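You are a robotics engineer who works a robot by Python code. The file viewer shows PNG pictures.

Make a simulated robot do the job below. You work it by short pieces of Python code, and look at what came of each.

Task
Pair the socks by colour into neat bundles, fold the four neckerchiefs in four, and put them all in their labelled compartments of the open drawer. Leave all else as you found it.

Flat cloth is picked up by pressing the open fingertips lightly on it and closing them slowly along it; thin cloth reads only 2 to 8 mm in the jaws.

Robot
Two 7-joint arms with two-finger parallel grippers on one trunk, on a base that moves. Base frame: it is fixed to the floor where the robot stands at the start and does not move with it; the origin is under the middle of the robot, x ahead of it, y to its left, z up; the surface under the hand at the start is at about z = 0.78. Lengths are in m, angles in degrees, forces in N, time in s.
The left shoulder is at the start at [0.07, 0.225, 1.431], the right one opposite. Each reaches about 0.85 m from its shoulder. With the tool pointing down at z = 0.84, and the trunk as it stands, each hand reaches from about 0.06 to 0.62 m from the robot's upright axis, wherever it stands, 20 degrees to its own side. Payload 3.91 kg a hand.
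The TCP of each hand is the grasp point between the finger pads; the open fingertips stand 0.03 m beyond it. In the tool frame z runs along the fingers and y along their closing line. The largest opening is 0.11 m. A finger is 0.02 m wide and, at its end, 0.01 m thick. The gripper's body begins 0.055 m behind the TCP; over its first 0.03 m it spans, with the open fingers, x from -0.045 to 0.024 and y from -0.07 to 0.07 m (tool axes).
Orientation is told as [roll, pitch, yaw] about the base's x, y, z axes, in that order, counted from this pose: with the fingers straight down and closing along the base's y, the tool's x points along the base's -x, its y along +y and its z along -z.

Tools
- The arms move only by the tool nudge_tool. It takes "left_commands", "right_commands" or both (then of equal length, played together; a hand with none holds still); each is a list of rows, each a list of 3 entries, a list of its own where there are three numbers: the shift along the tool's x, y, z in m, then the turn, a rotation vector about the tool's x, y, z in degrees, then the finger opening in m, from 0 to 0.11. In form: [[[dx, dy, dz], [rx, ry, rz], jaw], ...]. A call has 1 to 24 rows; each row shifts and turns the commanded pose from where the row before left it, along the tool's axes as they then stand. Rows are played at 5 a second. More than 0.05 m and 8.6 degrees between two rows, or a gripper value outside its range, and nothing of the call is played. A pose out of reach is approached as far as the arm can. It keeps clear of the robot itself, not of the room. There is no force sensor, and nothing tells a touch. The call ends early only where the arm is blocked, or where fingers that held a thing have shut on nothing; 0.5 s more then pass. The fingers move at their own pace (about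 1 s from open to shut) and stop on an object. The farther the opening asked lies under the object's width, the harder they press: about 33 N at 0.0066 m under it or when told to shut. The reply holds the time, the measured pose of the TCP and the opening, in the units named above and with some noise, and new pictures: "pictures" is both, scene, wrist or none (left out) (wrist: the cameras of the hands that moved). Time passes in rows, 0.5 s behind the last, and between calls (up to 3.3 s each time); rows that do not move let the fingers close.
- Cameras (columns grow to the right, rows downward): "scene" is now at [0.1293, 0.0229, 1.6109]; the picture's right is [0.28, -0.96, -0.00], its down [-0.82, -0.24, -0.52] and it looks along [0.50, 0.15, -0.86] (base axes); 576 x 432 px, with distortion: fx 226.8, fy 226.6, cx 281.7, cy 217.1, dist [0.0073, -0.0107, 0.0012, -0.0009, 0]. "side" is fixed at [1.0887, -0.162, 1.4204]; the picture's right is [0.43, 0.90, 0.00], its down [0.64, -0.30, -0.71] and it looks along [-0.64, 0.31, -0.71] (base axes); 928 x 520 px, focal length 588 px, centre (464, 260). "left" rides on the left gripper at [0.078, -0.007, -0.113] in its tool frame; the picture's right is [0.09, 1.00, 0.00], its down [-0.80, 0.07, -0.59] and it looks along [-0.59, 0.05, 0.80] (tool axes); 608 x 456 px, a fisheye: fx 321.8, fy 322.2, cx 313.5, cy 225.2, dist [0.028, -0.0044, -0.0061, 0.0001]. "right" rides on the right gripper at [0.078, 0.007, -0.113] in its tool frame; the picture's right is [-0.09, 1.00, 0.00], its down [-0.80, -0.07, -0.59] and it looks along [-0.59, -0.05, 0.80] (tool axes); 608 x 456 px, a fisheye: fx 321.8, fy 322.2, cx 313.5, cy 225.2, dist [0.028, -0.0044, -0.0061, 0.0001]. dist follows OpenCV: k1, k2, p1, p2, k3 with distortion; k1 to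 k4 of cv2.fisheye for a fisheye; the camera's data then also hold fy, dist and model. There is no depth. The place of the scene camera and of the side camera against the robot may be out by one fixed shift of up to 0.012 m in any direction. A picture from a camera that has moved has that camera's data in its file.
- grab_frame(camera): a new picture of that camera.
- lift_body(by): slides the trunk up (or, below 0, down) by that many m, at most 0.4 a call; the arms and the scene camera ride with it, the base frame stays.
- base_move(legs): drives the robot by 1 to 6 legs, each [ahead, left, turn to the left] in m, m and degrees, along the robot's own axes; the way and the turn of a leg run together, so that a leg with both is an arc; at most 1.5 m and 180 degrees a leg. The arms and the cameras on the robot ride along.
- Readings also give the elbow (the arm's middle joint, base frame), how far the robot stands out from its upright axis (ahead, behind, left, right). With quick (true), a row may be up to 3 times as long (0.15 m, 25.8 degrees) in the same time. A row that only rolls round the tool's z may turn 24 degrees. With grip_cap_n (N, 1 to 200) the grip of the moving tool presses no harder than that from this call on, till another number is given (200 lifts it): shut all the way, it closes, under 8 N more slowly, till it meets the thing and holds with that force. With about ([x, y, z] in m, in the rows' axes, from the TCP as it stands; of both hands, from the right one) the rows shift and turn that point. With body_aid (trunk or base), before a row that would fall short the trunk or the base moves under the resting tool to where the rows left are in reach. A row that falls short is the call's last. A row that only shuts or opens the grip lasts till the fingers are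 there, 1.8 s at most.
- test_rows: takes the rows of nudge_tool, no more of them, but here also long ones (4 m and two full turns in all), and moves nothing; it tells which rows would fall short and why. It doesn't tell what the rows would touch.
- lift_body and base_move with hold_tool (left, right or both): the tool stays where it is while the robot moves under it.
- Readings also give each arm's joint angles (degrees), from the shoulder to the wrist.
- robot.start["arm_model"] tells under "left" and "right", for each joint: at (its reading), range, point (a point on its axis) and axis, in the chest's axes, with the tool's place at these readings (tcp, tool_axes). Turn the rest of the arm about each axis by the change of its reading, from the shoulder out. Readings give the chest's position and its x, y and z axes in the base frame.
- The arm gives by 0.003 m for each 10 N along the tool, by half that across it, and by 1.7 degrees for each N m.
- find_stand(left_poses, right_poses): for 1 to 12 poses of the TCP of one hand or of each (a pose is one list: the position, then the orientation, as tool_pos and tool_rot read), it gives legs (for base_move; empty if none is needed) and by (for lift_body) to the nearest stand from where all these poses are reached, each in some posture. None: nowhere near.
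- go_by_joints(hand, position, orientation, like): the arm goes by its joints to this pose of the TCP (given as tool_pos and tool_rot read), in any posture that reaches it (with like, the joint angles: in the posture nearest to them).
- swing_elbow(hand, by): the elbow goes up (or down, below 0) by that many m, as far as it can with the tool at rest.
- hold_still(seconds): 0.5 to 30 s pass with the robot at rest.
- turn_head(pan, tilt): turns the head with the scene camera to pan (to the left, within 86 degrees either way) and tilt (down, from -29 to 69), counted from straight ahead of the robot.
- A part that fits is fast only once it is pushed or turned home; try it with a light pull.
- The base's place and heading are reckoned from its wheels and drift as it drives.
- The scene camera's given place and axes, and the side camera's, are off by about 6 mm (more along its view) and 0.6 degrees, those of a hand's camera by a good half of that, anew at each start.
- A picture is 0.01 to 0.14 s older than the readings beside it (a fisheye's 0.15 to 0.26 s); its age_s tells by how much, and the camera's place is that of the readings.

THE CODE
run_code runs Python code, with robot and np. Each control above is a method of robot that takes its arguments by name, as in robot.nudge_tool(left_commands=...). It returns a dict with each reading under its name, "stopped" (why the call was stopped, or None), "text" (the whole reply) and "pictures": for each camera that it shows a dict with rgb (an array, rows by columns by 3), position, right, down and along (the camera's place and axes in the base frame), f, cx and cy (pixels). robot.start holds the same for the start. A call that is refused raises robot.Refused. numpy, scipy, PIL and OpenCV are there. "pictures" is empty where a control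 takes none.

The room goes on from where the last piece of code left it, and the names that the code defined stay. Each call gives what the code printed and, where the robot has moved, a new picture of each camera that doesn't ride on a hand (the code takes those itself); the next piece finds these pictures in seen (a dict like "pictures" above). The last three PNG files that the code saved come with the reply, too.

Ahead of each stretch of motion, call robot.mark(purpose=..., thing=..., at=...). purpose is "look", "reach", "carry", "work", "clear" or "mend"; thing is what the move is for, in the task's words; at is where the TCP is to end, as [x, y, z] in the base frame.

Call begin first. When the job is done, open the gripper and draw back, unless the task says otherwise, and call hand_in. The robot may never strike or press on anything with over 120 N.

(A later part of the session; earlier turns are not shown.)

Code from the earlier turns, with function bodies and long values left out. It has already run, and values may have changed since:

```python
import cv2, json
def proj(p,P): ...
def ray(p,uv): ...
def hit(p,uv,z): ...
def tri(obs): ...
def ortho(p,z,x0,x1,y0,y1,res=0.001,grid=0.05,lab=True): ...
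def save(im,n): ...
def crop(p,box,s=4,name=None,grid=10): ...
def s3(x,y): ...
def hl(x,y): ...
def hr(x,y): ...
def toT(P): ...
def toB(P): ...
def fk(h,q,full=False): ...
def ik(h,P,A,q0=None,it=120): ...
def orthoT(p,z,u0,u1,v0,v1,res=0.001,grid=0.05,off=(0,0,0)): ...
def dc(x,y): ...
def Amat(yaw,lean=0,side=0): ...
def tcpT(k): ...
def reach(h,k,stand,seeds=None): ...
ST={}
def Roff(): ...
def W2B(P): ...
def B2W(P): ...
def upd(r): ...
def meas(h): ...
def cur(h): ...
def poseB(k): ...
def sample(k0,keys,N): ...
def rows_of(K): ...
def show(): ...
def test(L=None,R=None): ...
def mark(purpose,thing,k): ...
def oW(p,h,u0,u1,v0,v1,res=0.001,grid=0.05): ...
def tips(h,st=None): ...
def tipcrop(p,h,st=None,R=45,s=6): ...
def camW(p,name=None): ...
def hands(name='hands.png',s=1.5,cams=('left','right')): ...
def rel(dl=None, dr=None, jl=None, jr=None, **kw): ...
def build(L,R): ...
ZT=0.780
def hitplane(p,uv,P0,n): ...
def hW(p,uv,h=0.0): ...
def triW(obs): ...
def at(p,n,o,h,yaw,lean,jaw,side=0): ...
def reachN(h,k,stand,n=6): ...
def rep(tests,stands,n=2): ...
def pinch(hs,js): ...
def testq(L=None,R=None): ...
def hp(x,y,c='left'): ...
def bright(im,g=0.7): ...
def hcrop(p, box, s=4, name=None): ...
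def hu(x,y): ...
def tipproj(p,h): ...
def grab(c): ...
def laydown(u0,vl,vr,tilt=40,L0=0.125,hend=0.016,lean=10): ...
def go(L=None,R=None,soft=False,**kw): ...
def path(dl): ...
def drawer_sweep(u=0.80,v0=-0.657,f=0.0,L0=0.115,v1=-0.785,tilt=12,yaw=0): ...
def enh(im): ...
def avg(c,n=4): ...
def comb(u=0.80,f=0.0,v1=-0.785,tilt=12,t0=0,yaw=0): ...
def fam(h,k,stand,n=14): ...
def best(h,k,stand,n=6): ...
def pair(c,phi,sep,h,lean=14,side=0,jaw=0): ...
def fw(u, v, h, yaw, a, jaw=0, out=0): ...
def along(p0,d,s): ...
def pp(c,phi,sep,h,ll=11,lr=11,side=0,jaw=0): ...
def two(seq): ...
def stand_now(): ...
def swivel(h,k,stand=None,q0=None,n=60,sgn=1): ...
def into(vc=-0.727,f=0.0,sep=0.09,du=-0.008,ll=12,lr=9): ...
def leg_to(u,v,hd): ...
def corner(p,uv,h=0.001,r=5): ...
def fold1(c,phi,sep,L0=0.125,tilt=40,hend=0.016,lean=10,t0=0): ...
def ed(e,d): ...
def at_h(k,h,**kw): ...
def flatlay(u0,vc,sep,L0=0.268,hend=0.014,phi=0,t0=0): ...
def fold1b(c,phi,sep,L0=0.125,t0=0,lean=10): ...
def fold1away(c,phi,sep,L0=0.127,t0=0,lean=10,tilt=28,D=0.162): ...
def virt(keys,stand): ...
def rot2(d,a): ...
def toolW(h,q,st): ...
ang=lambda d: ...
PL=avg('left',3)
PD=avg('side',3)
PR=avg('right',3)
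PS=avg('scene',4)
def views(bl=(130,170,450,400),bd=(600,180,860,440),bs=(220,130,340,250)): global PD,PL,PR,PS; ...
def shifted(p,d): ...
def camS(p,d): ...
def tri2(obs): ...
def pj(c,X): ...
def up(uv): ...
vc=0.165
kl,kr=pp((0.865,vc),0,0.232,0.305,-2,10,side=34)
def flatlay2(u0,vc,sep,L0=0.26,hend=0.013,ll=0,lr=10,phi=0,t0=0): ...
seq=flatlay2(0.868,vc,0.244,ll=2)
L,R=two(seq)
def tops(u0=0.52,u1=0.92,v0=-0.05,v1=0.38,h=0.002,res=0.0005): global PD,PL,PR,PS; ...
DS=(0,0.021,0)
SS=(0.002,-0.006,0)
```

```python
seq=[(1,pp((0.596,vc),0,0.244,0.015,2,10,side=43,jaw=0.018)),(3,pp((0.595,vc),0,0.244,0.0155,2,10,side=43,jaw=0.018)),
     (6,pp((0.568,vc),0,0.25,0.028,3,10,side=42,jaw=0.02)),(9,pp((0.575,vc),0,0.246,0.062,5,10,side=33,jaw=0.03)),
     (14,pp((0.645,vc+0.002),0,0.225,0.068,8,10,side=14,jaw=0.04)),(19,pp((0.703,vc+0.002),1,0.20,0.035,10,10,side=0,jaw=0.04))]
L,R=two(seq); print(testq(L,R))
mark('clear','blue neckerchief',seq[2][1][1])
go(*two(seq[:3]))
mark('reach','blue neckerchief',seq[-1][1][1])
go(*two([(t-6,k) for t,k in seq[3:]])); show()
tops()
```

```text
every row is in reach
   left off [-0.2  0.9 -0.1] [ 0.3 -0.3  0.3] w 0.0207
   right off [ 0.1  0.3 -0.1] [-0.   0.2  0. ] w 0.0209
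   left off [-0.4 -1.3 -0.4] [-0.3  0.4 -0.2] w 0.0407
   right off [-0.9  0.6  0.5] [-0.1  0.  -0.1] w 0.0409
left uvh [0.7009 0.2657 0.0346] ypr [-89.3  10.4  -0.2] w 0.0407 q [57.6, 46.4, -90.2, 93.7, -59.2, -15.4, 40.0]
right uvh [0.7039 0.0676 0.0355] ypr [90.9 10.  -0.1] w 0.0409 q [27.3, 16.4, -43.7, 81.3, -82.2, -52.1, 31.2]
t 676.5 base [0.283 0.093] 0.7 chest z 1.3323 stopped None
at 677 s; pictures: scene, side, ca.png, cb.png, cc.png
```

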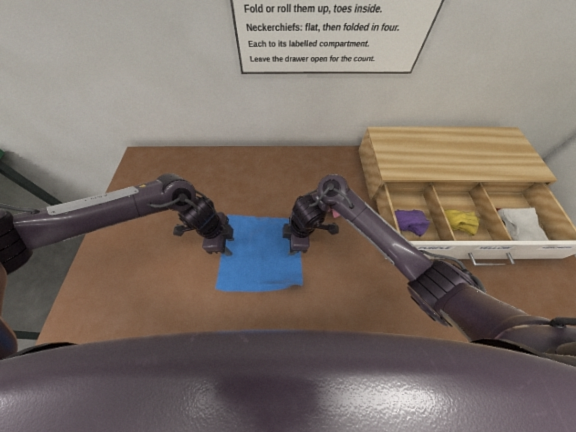

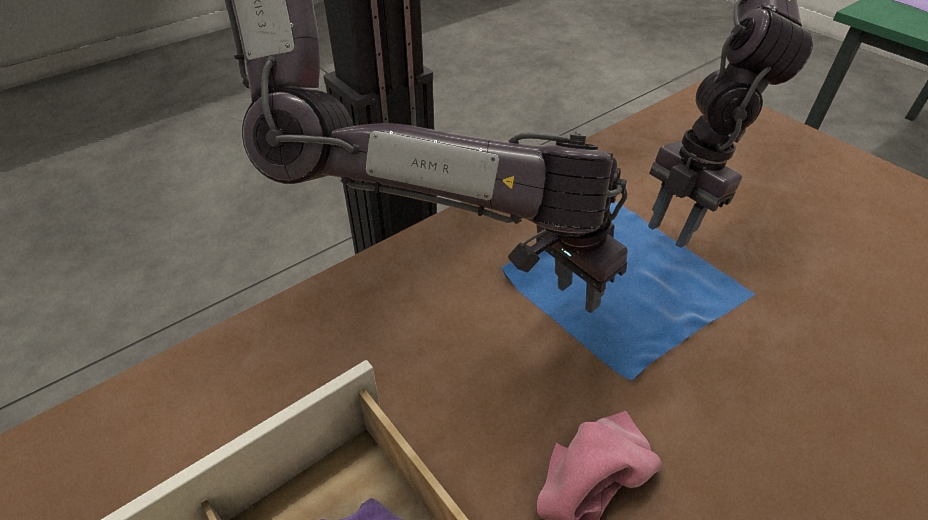

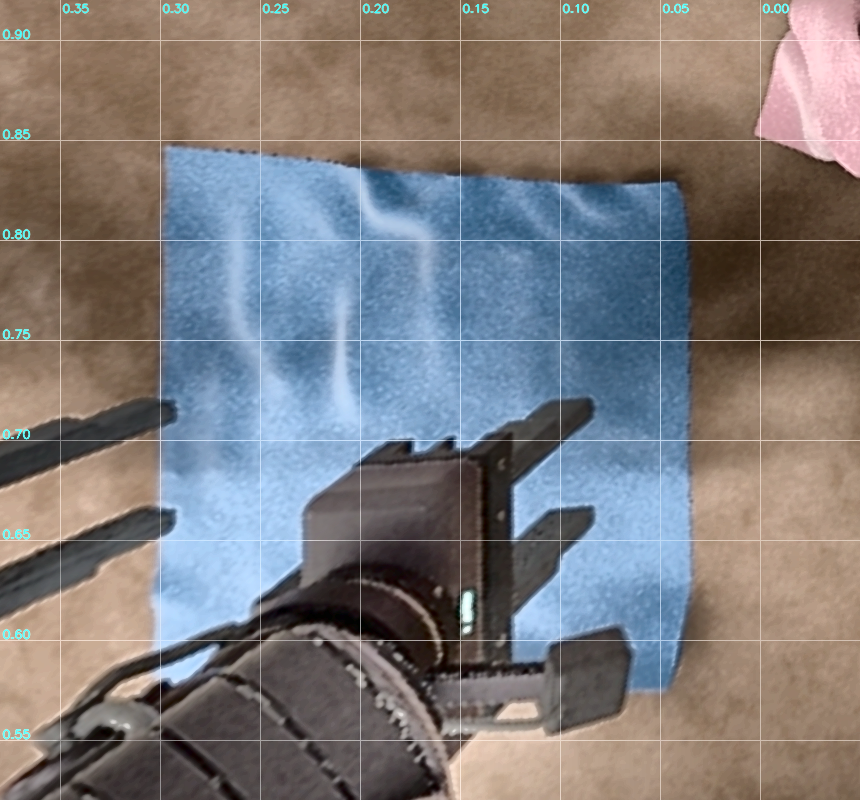

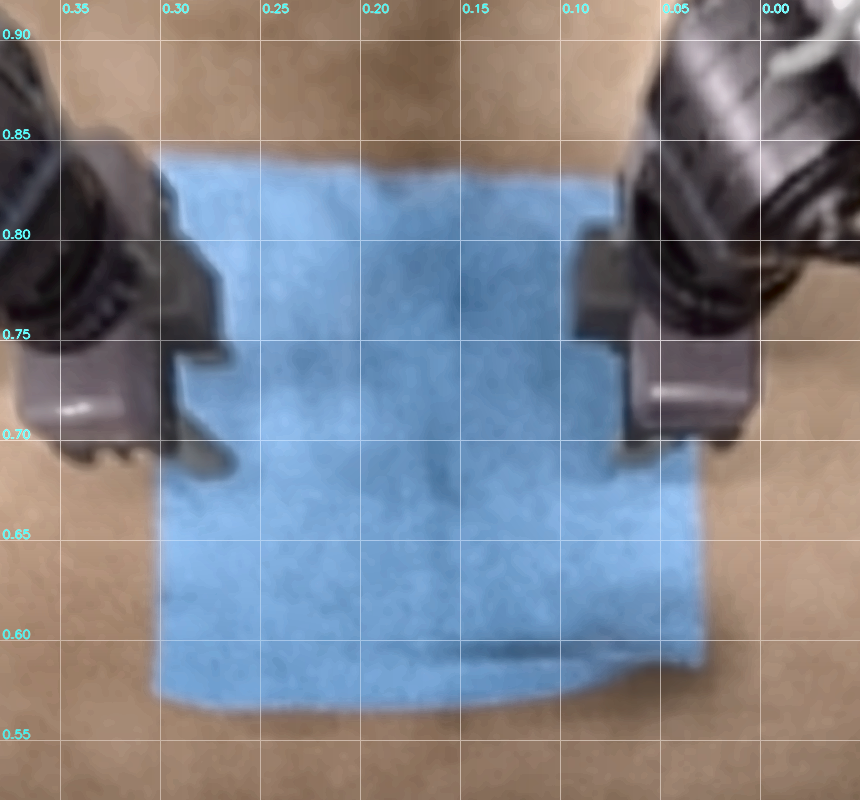

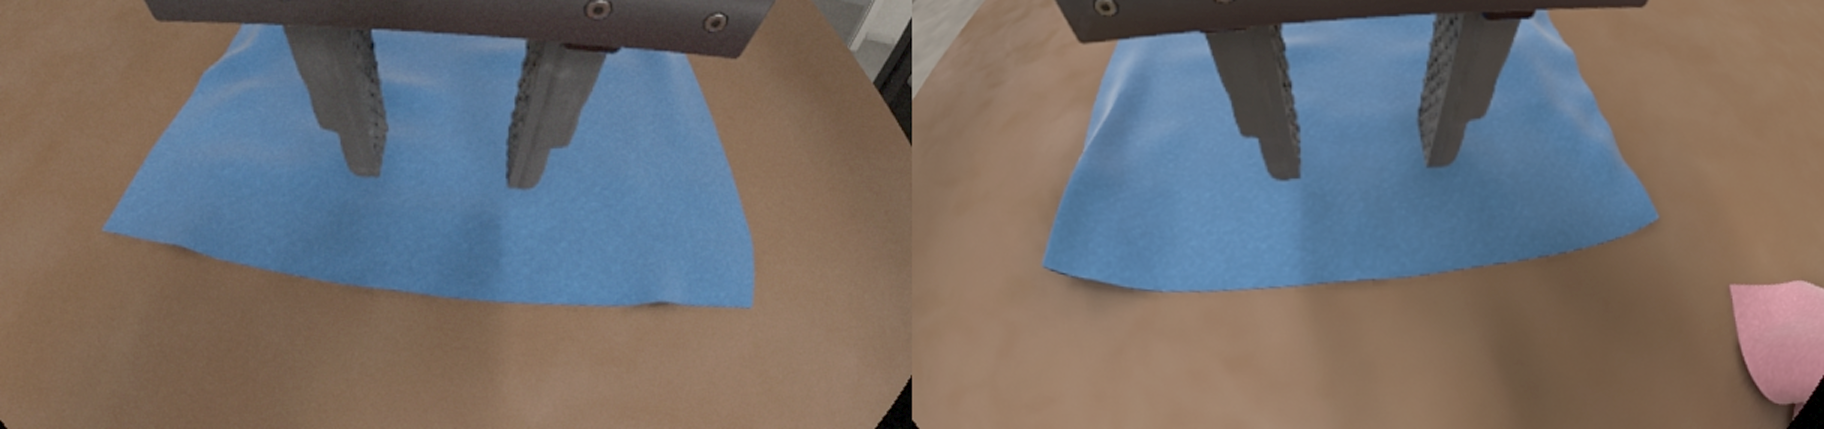

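```python
PR=avg('right',6)
save(enh(hcrop(PR,(70,190,190,380),6)),'ca.png')
save(enh(bright(crop(PD,(485,235,565,305),12))),'cb.png')
PS=avg('scene',12); save(enh(bright(crop(PS,(265,265,315,300),18))),'cc.png')
print('NR',triW([(PR,hu(88,348))]+[(PS,(303,286.5))]), tri2([(camW(PR),hu(88,348)),(camS(PD,DS),(503,269))]))
for n,p,uv in[('FL',PL,hu(69,324)),('NL',PL,hu(501,374)),('FR',PR,hu(497,314)),('NR',PR,hu(88,348))]: print(n,corner(p,uv,0.001,3))
```

```text
NR (array([0.5795, 0.0353, 0.0096]), [0.0027, 0.0027]) (array([0.5999, 0.0259, 0.033 ]), [0.0012, 0.0012])
FL [0.8435 0.3003]
NL [0.5775 0.3033]
FR [0.8295 0.045 ]
NR [0.5732 0.0425]
at 677 s; pictures: ca.png, cb.png, cc.png
```

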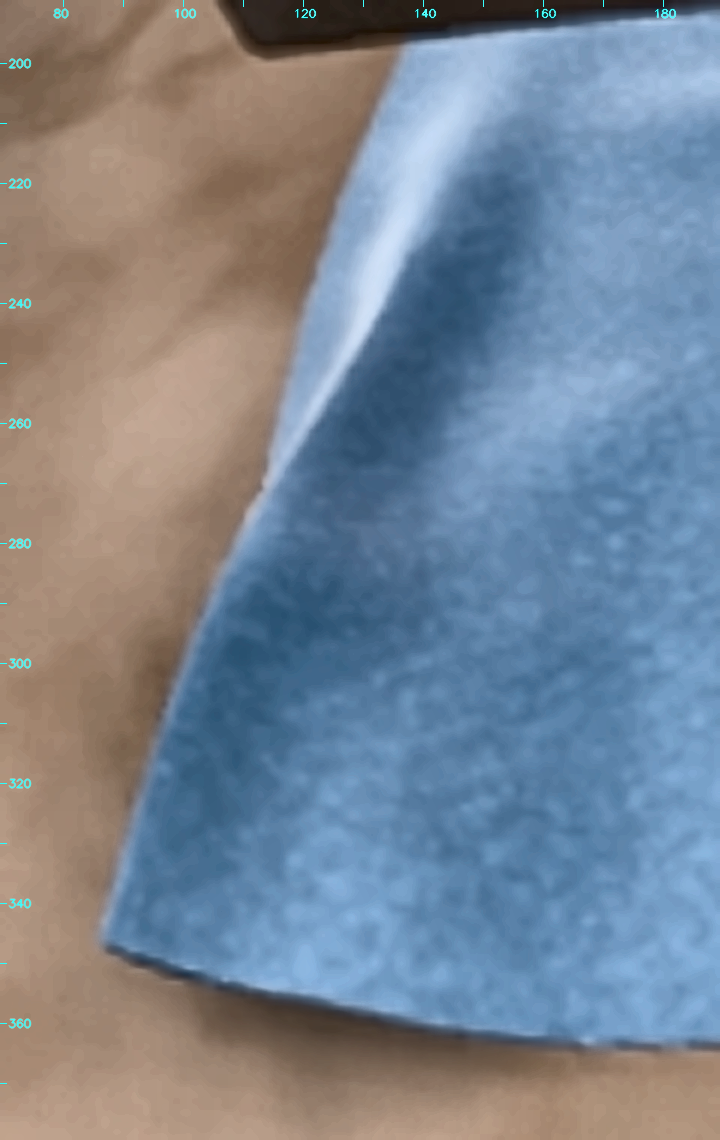

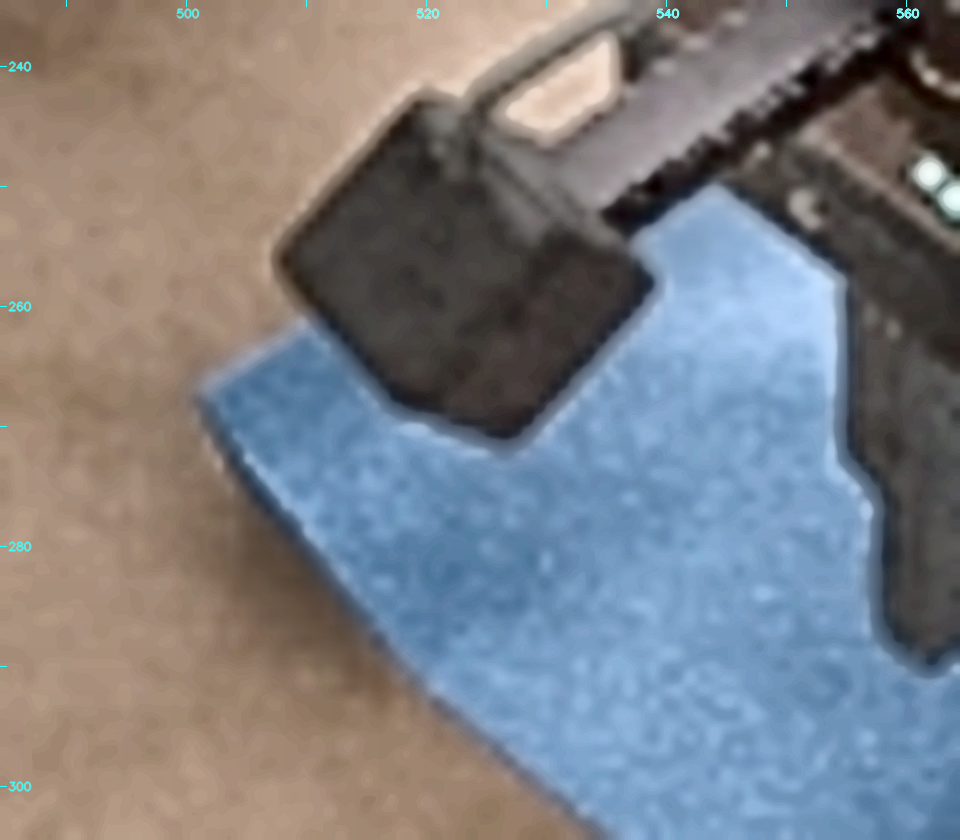

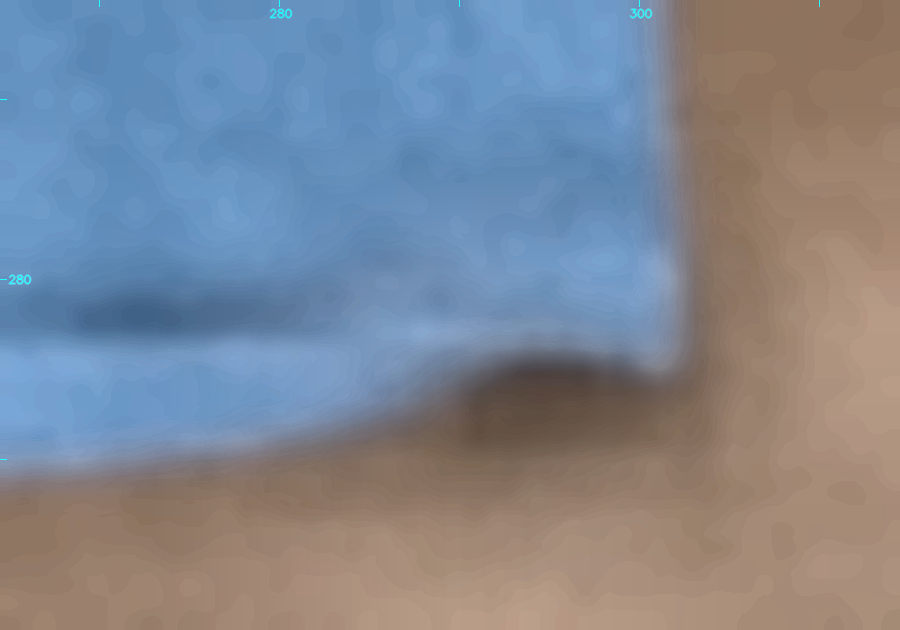

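```python
c=(0.7028,0.169); phi=-2.5
g=pp(c,phi,0.20,0.0002,10,10,0,0.04)
seq=[(3,pp(c,phi,0.20,0.010,10,10,0,0.04)),(6,g)]
print(g,testq(*two(seq)))
mark('reach','blue neckerchief',g[1])
go(*two(seq)); show()
pinch('lr',[0.03,0.02,0.012,0])
assert min(ST['left_width'],ST['right_width'])>0.0008
mark('work','blue neckerchief',at_h(g[1],0.15))
upd(robot.lift_body(by=0.03)); show()
P=hands(s=1.5)
```

```text
((np.float64(0.7071619387365335), np.float64(0.2689048221581858), 0.0002, -92.5, 10, 0, 0.04), (np.float64(0.6984380612634664), np.float64(0.06909517784181422), 0.0002, 87.5, 10, 0, 0.04)) every row is in reach
   left off [0.4 0.1 2.5] [ 0.  -0.1  0. ] w 0.0396
   right off [0.7 0.2 2.4] [ 0.3 -0.1  0. ] w 0.0398
left uvh [0.7076 0.269  0.0027] ypr [-92.5   9.9   0. ] w 0.0396 q [55.9, 42.9, -92.1, 86.5, -55.9, -14.5, 33.1]
right uvh [0.6991 0.0693 0.0026] ypr [87.8  9.9  0. ] w 0.0398 q [27.0, 17.9, -49.0, 78.3, -71.9, -49.6, 28.1]
t 678.5 base [0.283 0.094] 0.7 chest z 1.3326 stopped None
pinch 0.0045 0.0083 6.6
left uvh [0.707  0.2691 0.0298] ypr [-92.6  10.1   0. ] w 0.0018 q [56.4, 43.0, -93.3, 86.5, -54.9, -14.0, 33.2]
right uvh [0.699  0.0691 0.03  ] ypr [87.9 10.   0. ] w 0.0081 q [26.8, 18.1, -49.2, 78.3, -71.3, -49.5, 27.4]
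t 686.7 base [0.283 0.093] 0.7 chest z 1.3625 stopped None
at 687 s; pictures: scene, side, hands.png
```

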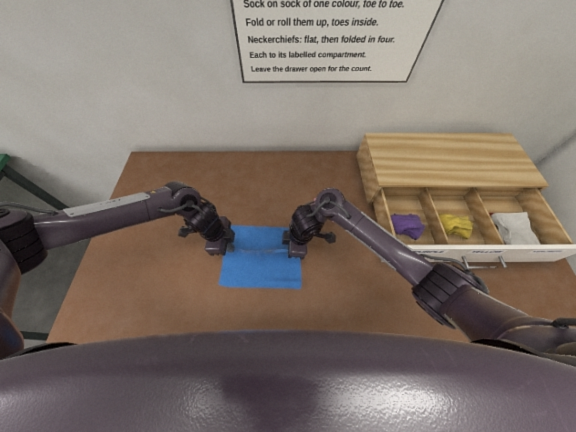

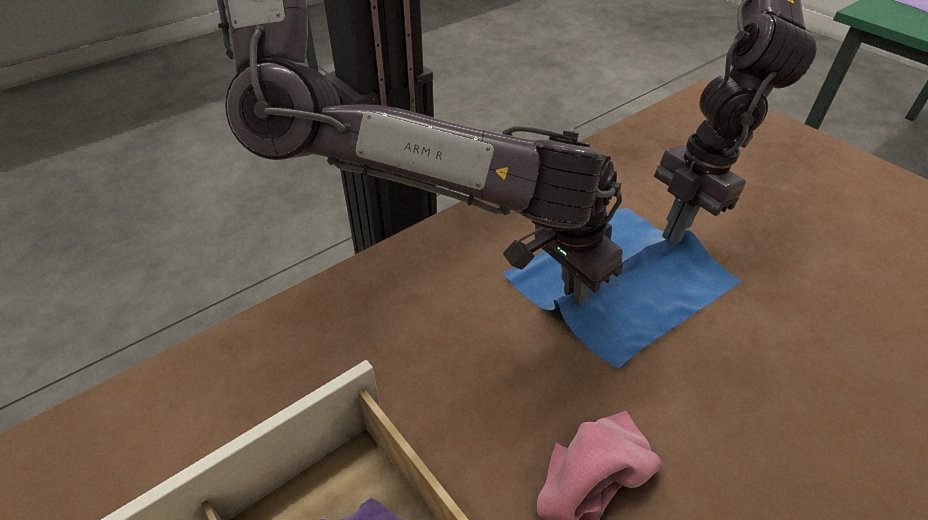

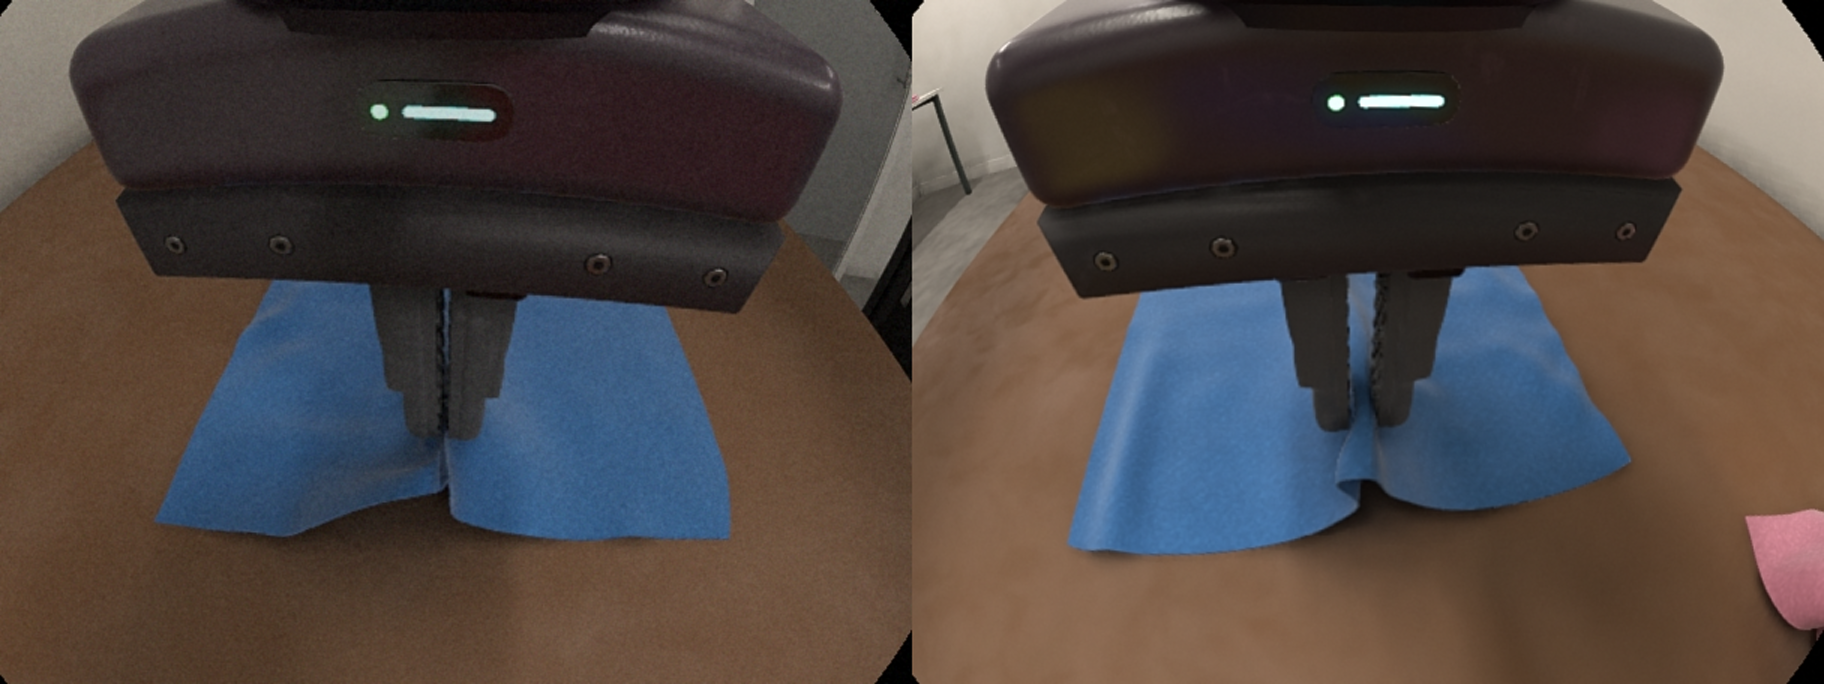

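```python
c1=(0.79,0.165); ph=22
seq=[(4,pp((0.706,0.169),-1,0.20,0.085,10,10,2)),(8,pp((0.73,0.168),6,0.201,0.138,10,10,4)),(14,pp(c1,ph,0.202,0.152,10,10,5))]
print(testq(*two(seq)))
print(testq(*two(seq+fold1b(c1,ph,0.202,t0=14))))
mark('work','blue neckerchief',seq[-1][1][1])
go(*two(seq)); show()
P=hands(s=1.5); PD=avg('side',3); save(enh(bright(crop(PD,(560,170,820,400),4))),'cb.png')
```

```text
every row is in reach
every row is in reach
   left off [ 0.8 -0.7  2.2] [ 0.1 -0.1 -0.1] w 0.0018
   right off [ 0.2 -0.5  2.5] [-0.3 -0.1 -0.1] w 0.008
left uvh [0.7529 0.2579 0.1542] ypr [-67.9   9.9   4.9] w 0.0018 q [64.6, 46.8, -83.7, 101.1, -69.0, -20.9, 69.5]
right uvh [0.828  0.0709 0.1545] ypr [111.7   9.9  -5.1] w 0.008 q [68.7, 17.8, -81.2, 66.4, -74.2, -12.6, 23.0]
t 689.8 base [0.283 0.094] 0.7 chest z 1.3634 stopped None
at 691 s; pictures: scene, side, hands.png, cb.png
```

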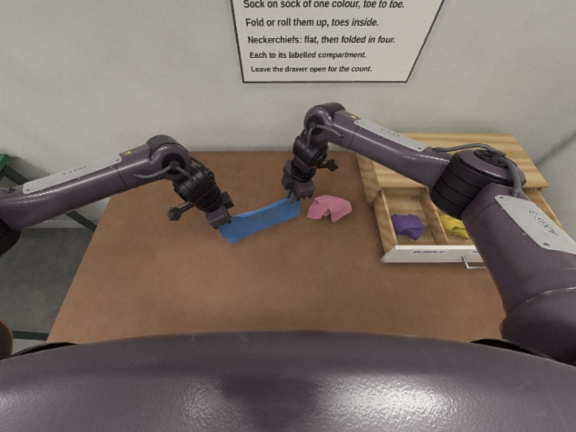

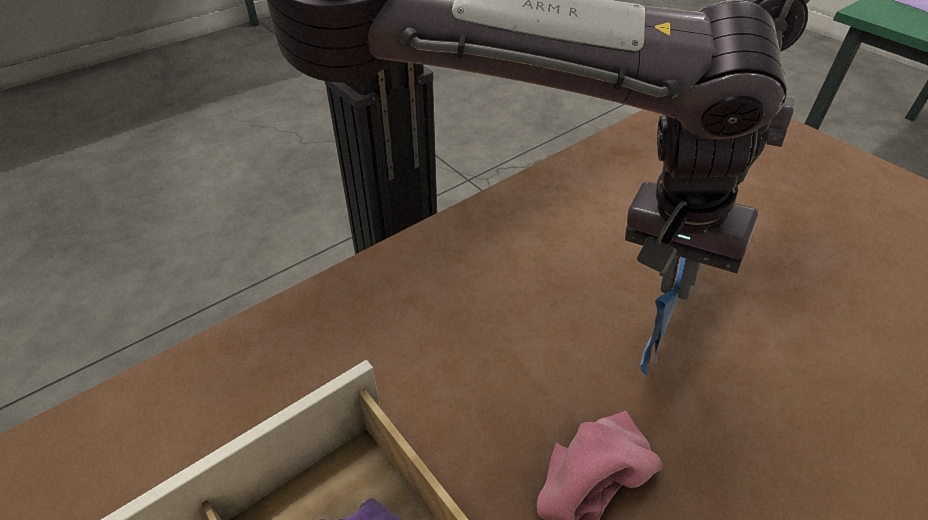

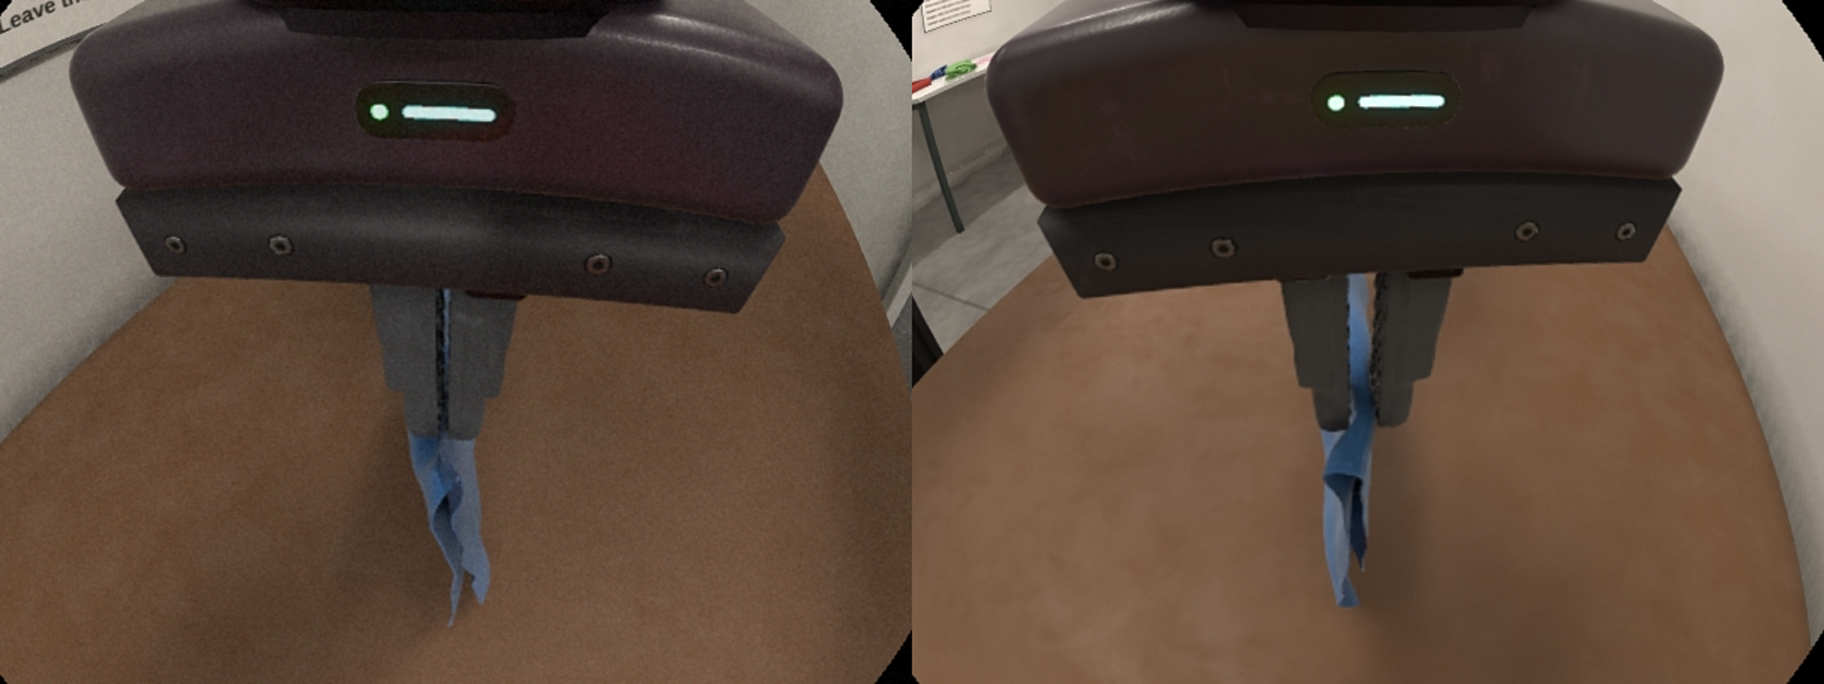

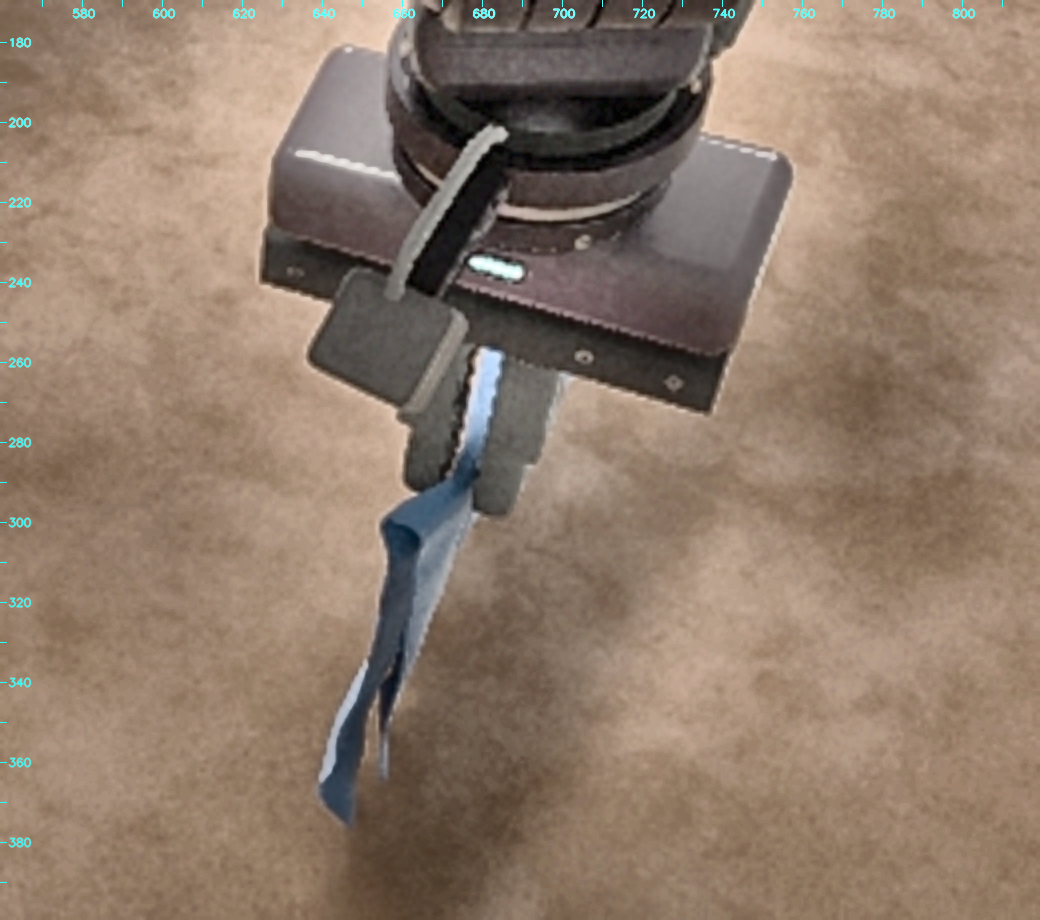

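```python
seq=fold1b(c1,ph,0.202)
print(testq(*two(seq)))
mark('work','blue neckerchief',seq[-1][1][1])
go(*two(seq)); show()
tops(0.50,0.88,-0.08,0.33)
```

```text
every row is in reach
   left off [-0.2  0.2 -0.2] [-0.1 -0.3  0. ] w 0.0018
   right off [-0.6 -0.2 -0.3] [0.3 0.2 0.3] w 0.0078
left uvh [0.5888 0.1929 0.0148] ypr [-68.1   9.7  45. ] w 0.0018 q [54.8, 15.9, -141.4, 101.2, 4.2, -89.2, 67.0]
right uvh [0.664  0.0052 0.0147] ypr [112.3  10.2 -44.7] w 0.0078 q [32.4, 48.5, -106.8, 100.3, 27.4, -28.3, -20.1]
t 695.9 base [0.283 0.093] 0.7 chest z 1.3625 stopped None
at 696 s; pictures: scene, side, ca.png, cb.png, cc.png
```

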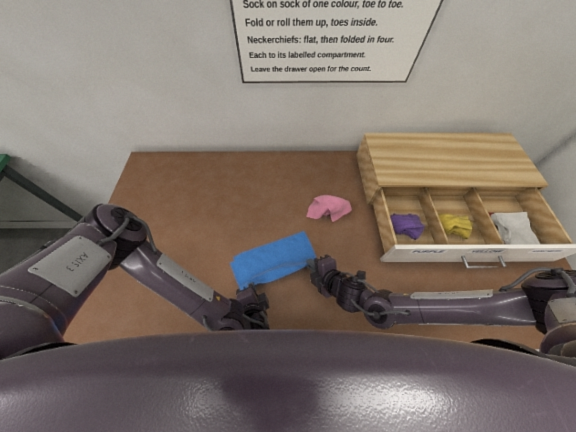

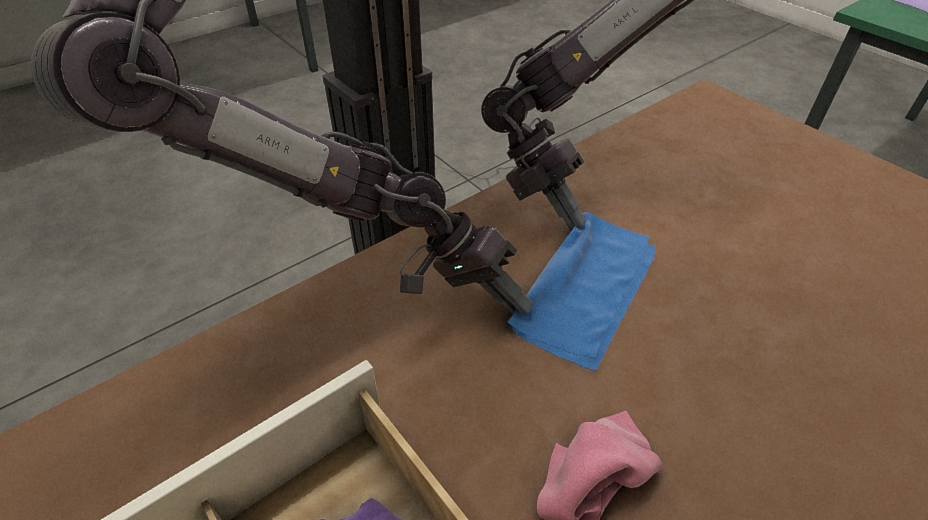

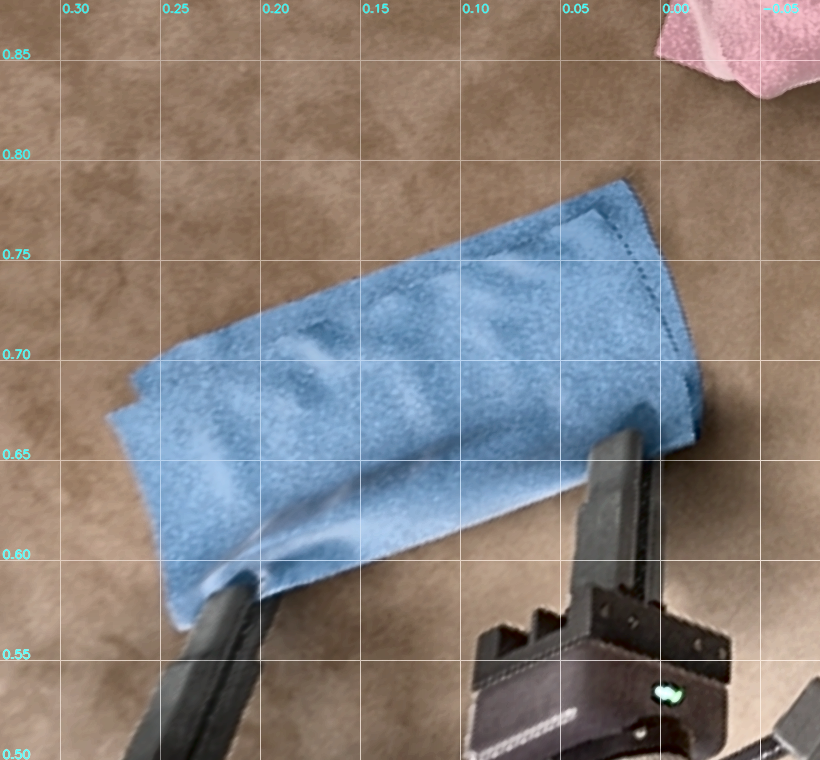

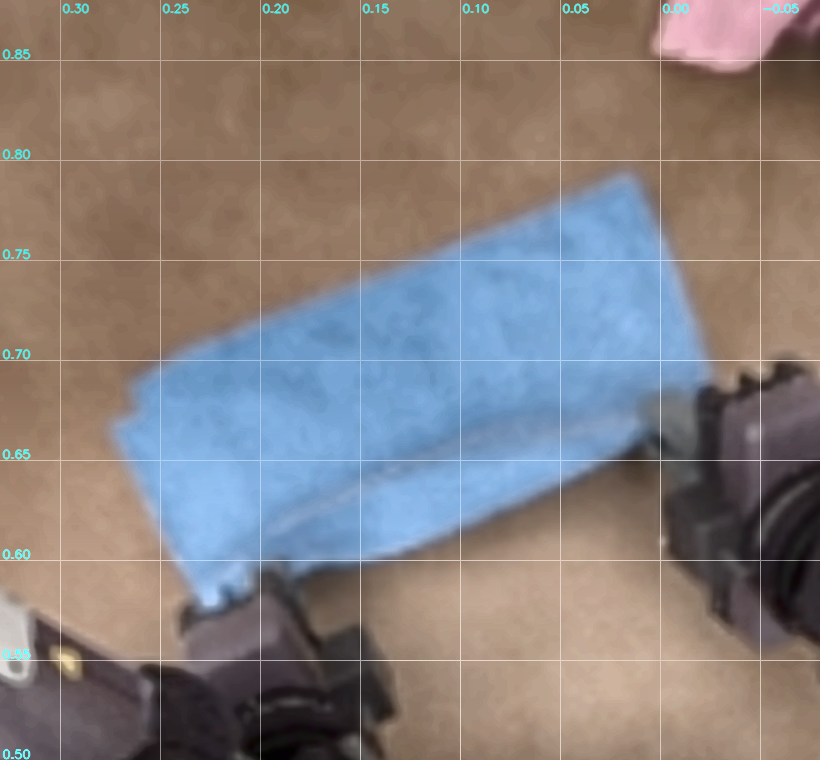

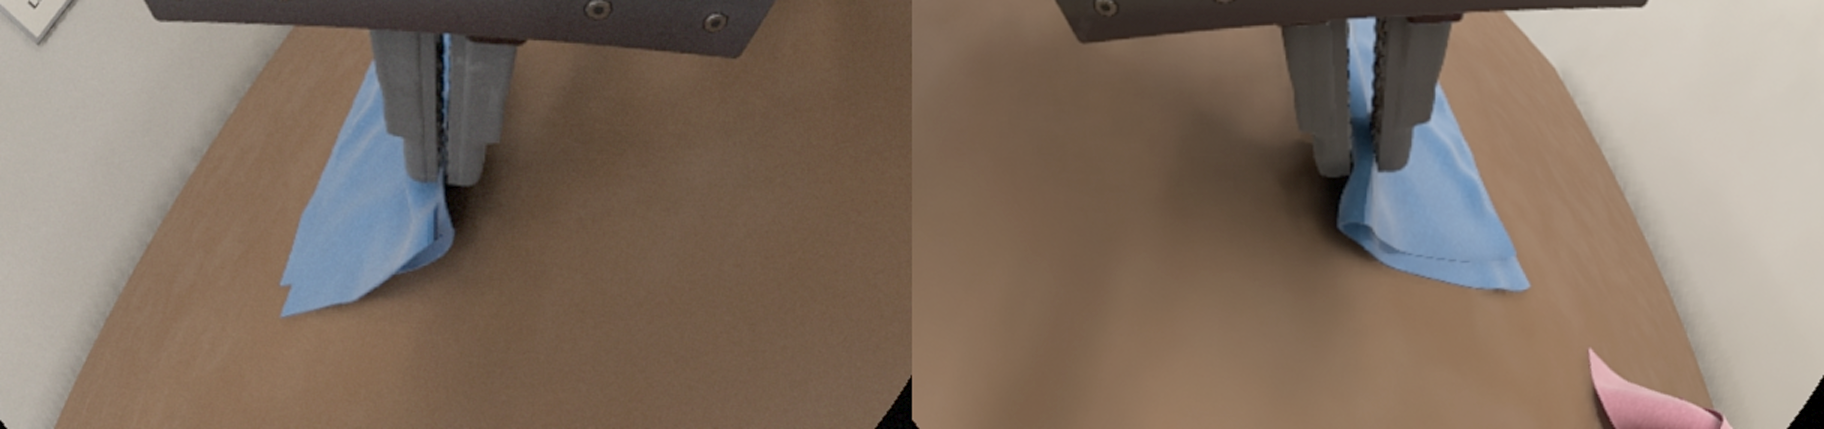

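```python
e=np.array([np.cos(np.radians(ph)),np.sin(np.radians(ph))]); p0=np.array(c1)-0.176*e
cm=np.array([0.678,0.128])
seqA=[(1,pp(p0,ph,0.202,0.017,10,10,45,0.021)),(3,pp(p0-0.002*e,ph,0.202,0.0175,10,10,45,0.021)),(6,pp(p0-0.03*e,ph,0.202,0.032,10,10,43,0.024))]
seqB=[(3,pp(p0-0.022*e,ph-4,0.20,0.066,10,10,32,0.032)),(9,pp(p0+0.012*e,ph-32,0.185,0.075,11,11,14,0.04)),(15,pp(cm-0.012*e,ph-63,0.145,0.062,12,12,3,0.04)),(21,pp(cm,ph-90,0.10,0.042,13,13,0,0.04))]
print(testq(*two(seqA+[(t+6,k) for t,k in seqB])))
mark('clear','blue neckerchief',seqA[-1][1][1])
go(*two(seqA)); 
print(testq(*two(seqB)))
tops(0.50,0.88,-0.08,0.33)
```

```text
every row is in reach
   left off [ 0.1  0.5 -0.6] [0.  0.1 0.4] w 0.0238
   right off [ 0.1 -0.3  0.4] [ 0.  -0.1 -0.2] w 0.0246
every row is in reach
at 698 s; pictures: scene, side, ca.png, cb.png, cc.png
```

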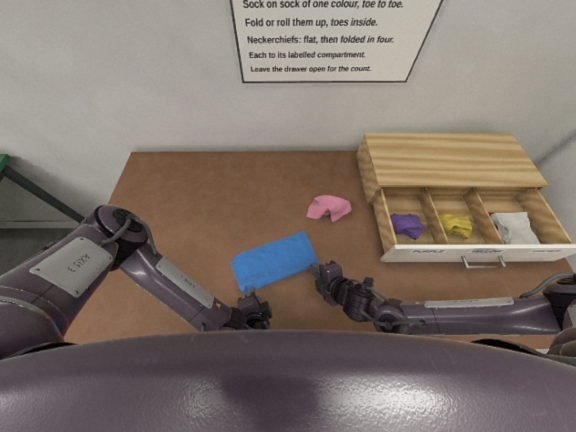

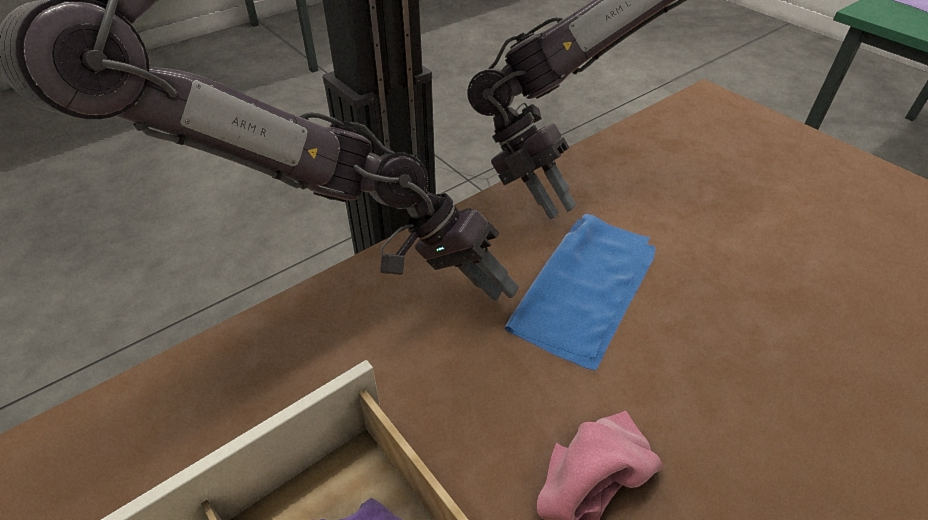

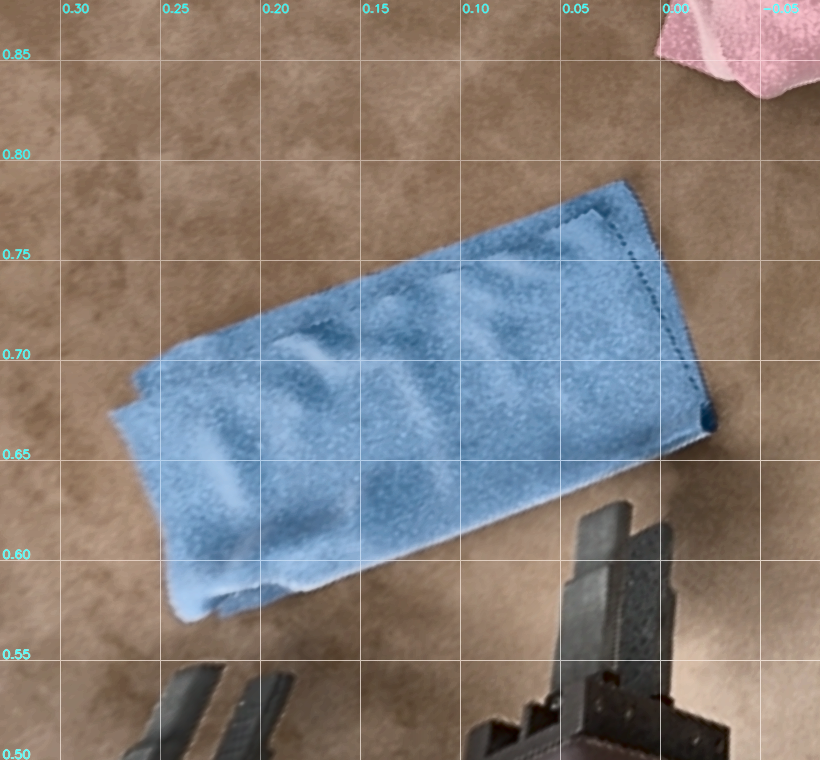

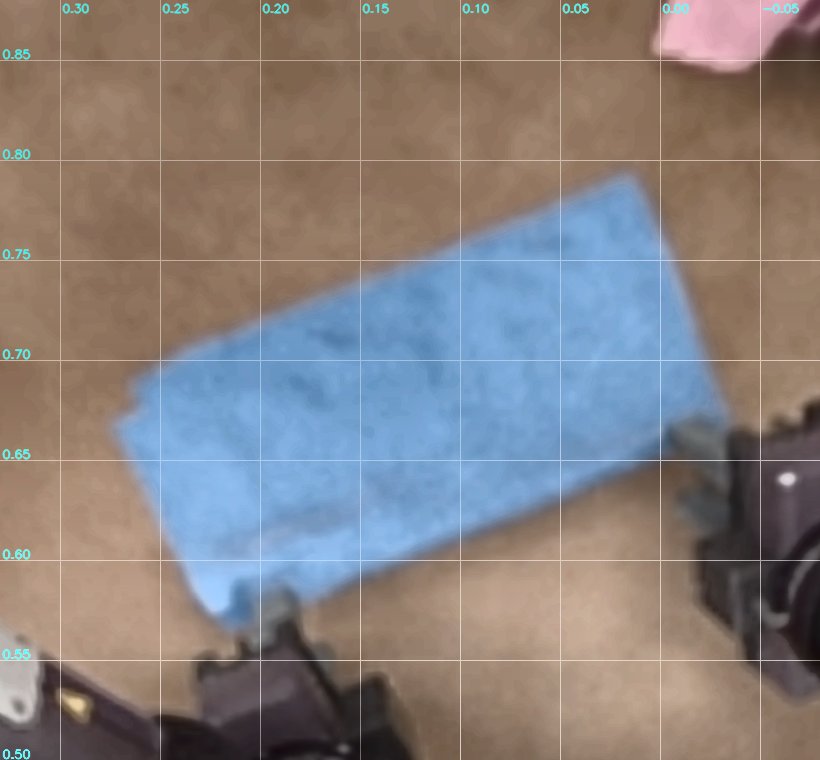

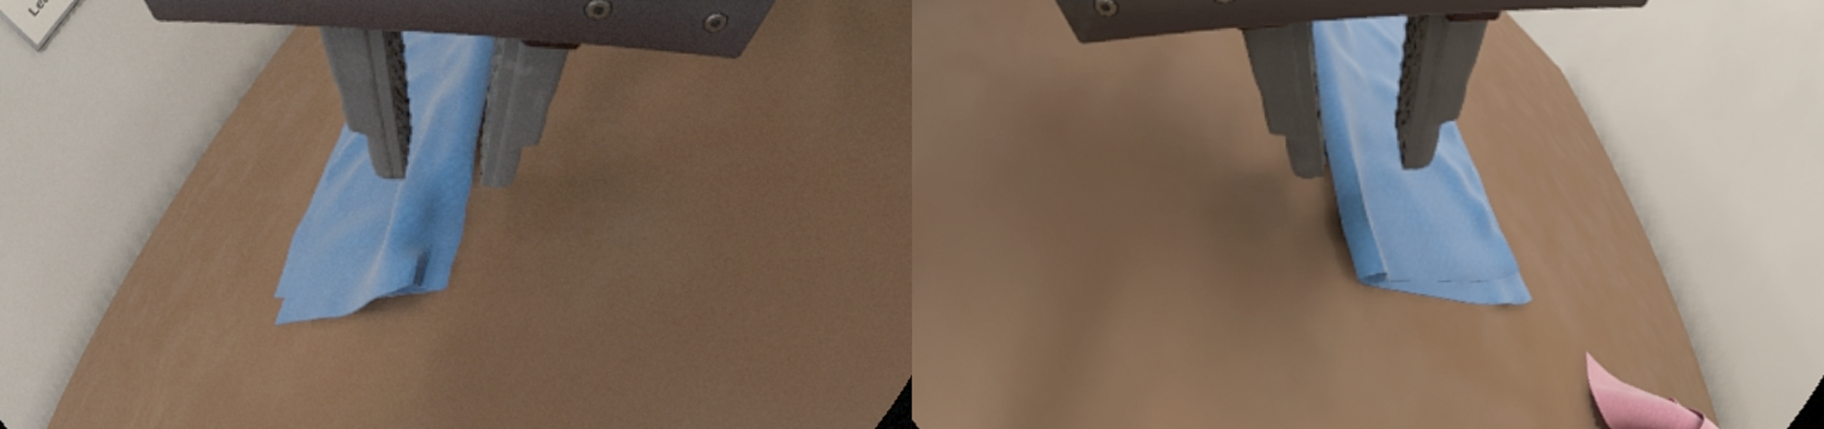

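```python
a=np.radians(21.4); eT=np.array([np.cos(a),np.sin(a)]); eS=np.array([-np.sin(a),np.cos(a)])
cm=0.672*eT+(-0.1325)*eS; print(cm); ph2=22.4-90
seqB=[(3,pp(p0-0.022*e,ph-4,0.20,0.066,10,10,32,0.032)),(9,pp(p0+0.012*e,ph-32,0.185,0.075,11,11,14,0.04)),(15,pp(cm-0.012*e,ph-63,0.14,0.058,12,12,3,0.04)),(21,pp(cm,ph2,0.086,0.028,13,13,0,0.04))]
print(testq(*two(seqB+[(24,pp(cm,ph2,0.082,0.002,13,13,0,0.04))])))
mark('reach','blue neckerchief',seqB[-1][1][1])
go(*two(seqB)); show()
PL=avg('left',4); PR=avg('right',4)
A=oW(PL,0.003,0.54,0.82,-0.05,0.30,res=0.0004,grid=0.02); B=oW(PR,0.003,0.54,0.82,-0.05,0.30,res=0.0004,grid=0.02)
save(enh(bright(A)),'ca.png'); save(enh(bright(B)),'cb.png')
im=np.hstack([PL['rgb'][::-1,::-1][170:],PR['rgb'][::-1,::-1][170:]]); save(bright(cv2.resize(im,None,fx=1.5,fy=1.5,interpolation=cv2.INTER_CUBIC)),'cc.png')
```

```text
[0.67401568 0.1218323 ]
every row is in reach
   left off [ 0.7  0.5 -0.5] [ 0.1  0.3 -0.1] w 0.0398
   right off [ 0.1  0.1 -0.3] [ 0.  -0.3 -0. ] w 0.0407
left uvh [0.7145 0.1387 0.0275] ypr [-1.575e+02  1.330e+01 -1.000e-01] w 0.0398 q [70.8, 9.0, -115.3, 63.3, -59.2, 7.9, -11.3]
right uvh [0.6344 0.1055 0.0277] ypr [22.4 12.7 -0. ] w 0.0407 q [24.2, 21.6, -68.1, 93.8, -53.4, -63.6, 99.2]
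t 702.5 base [0.283 0.094] 0.7 chest z 1.3623 stopped None
at 702 s; pictures: scene, side, ca.png, cb.png, cc.png
```

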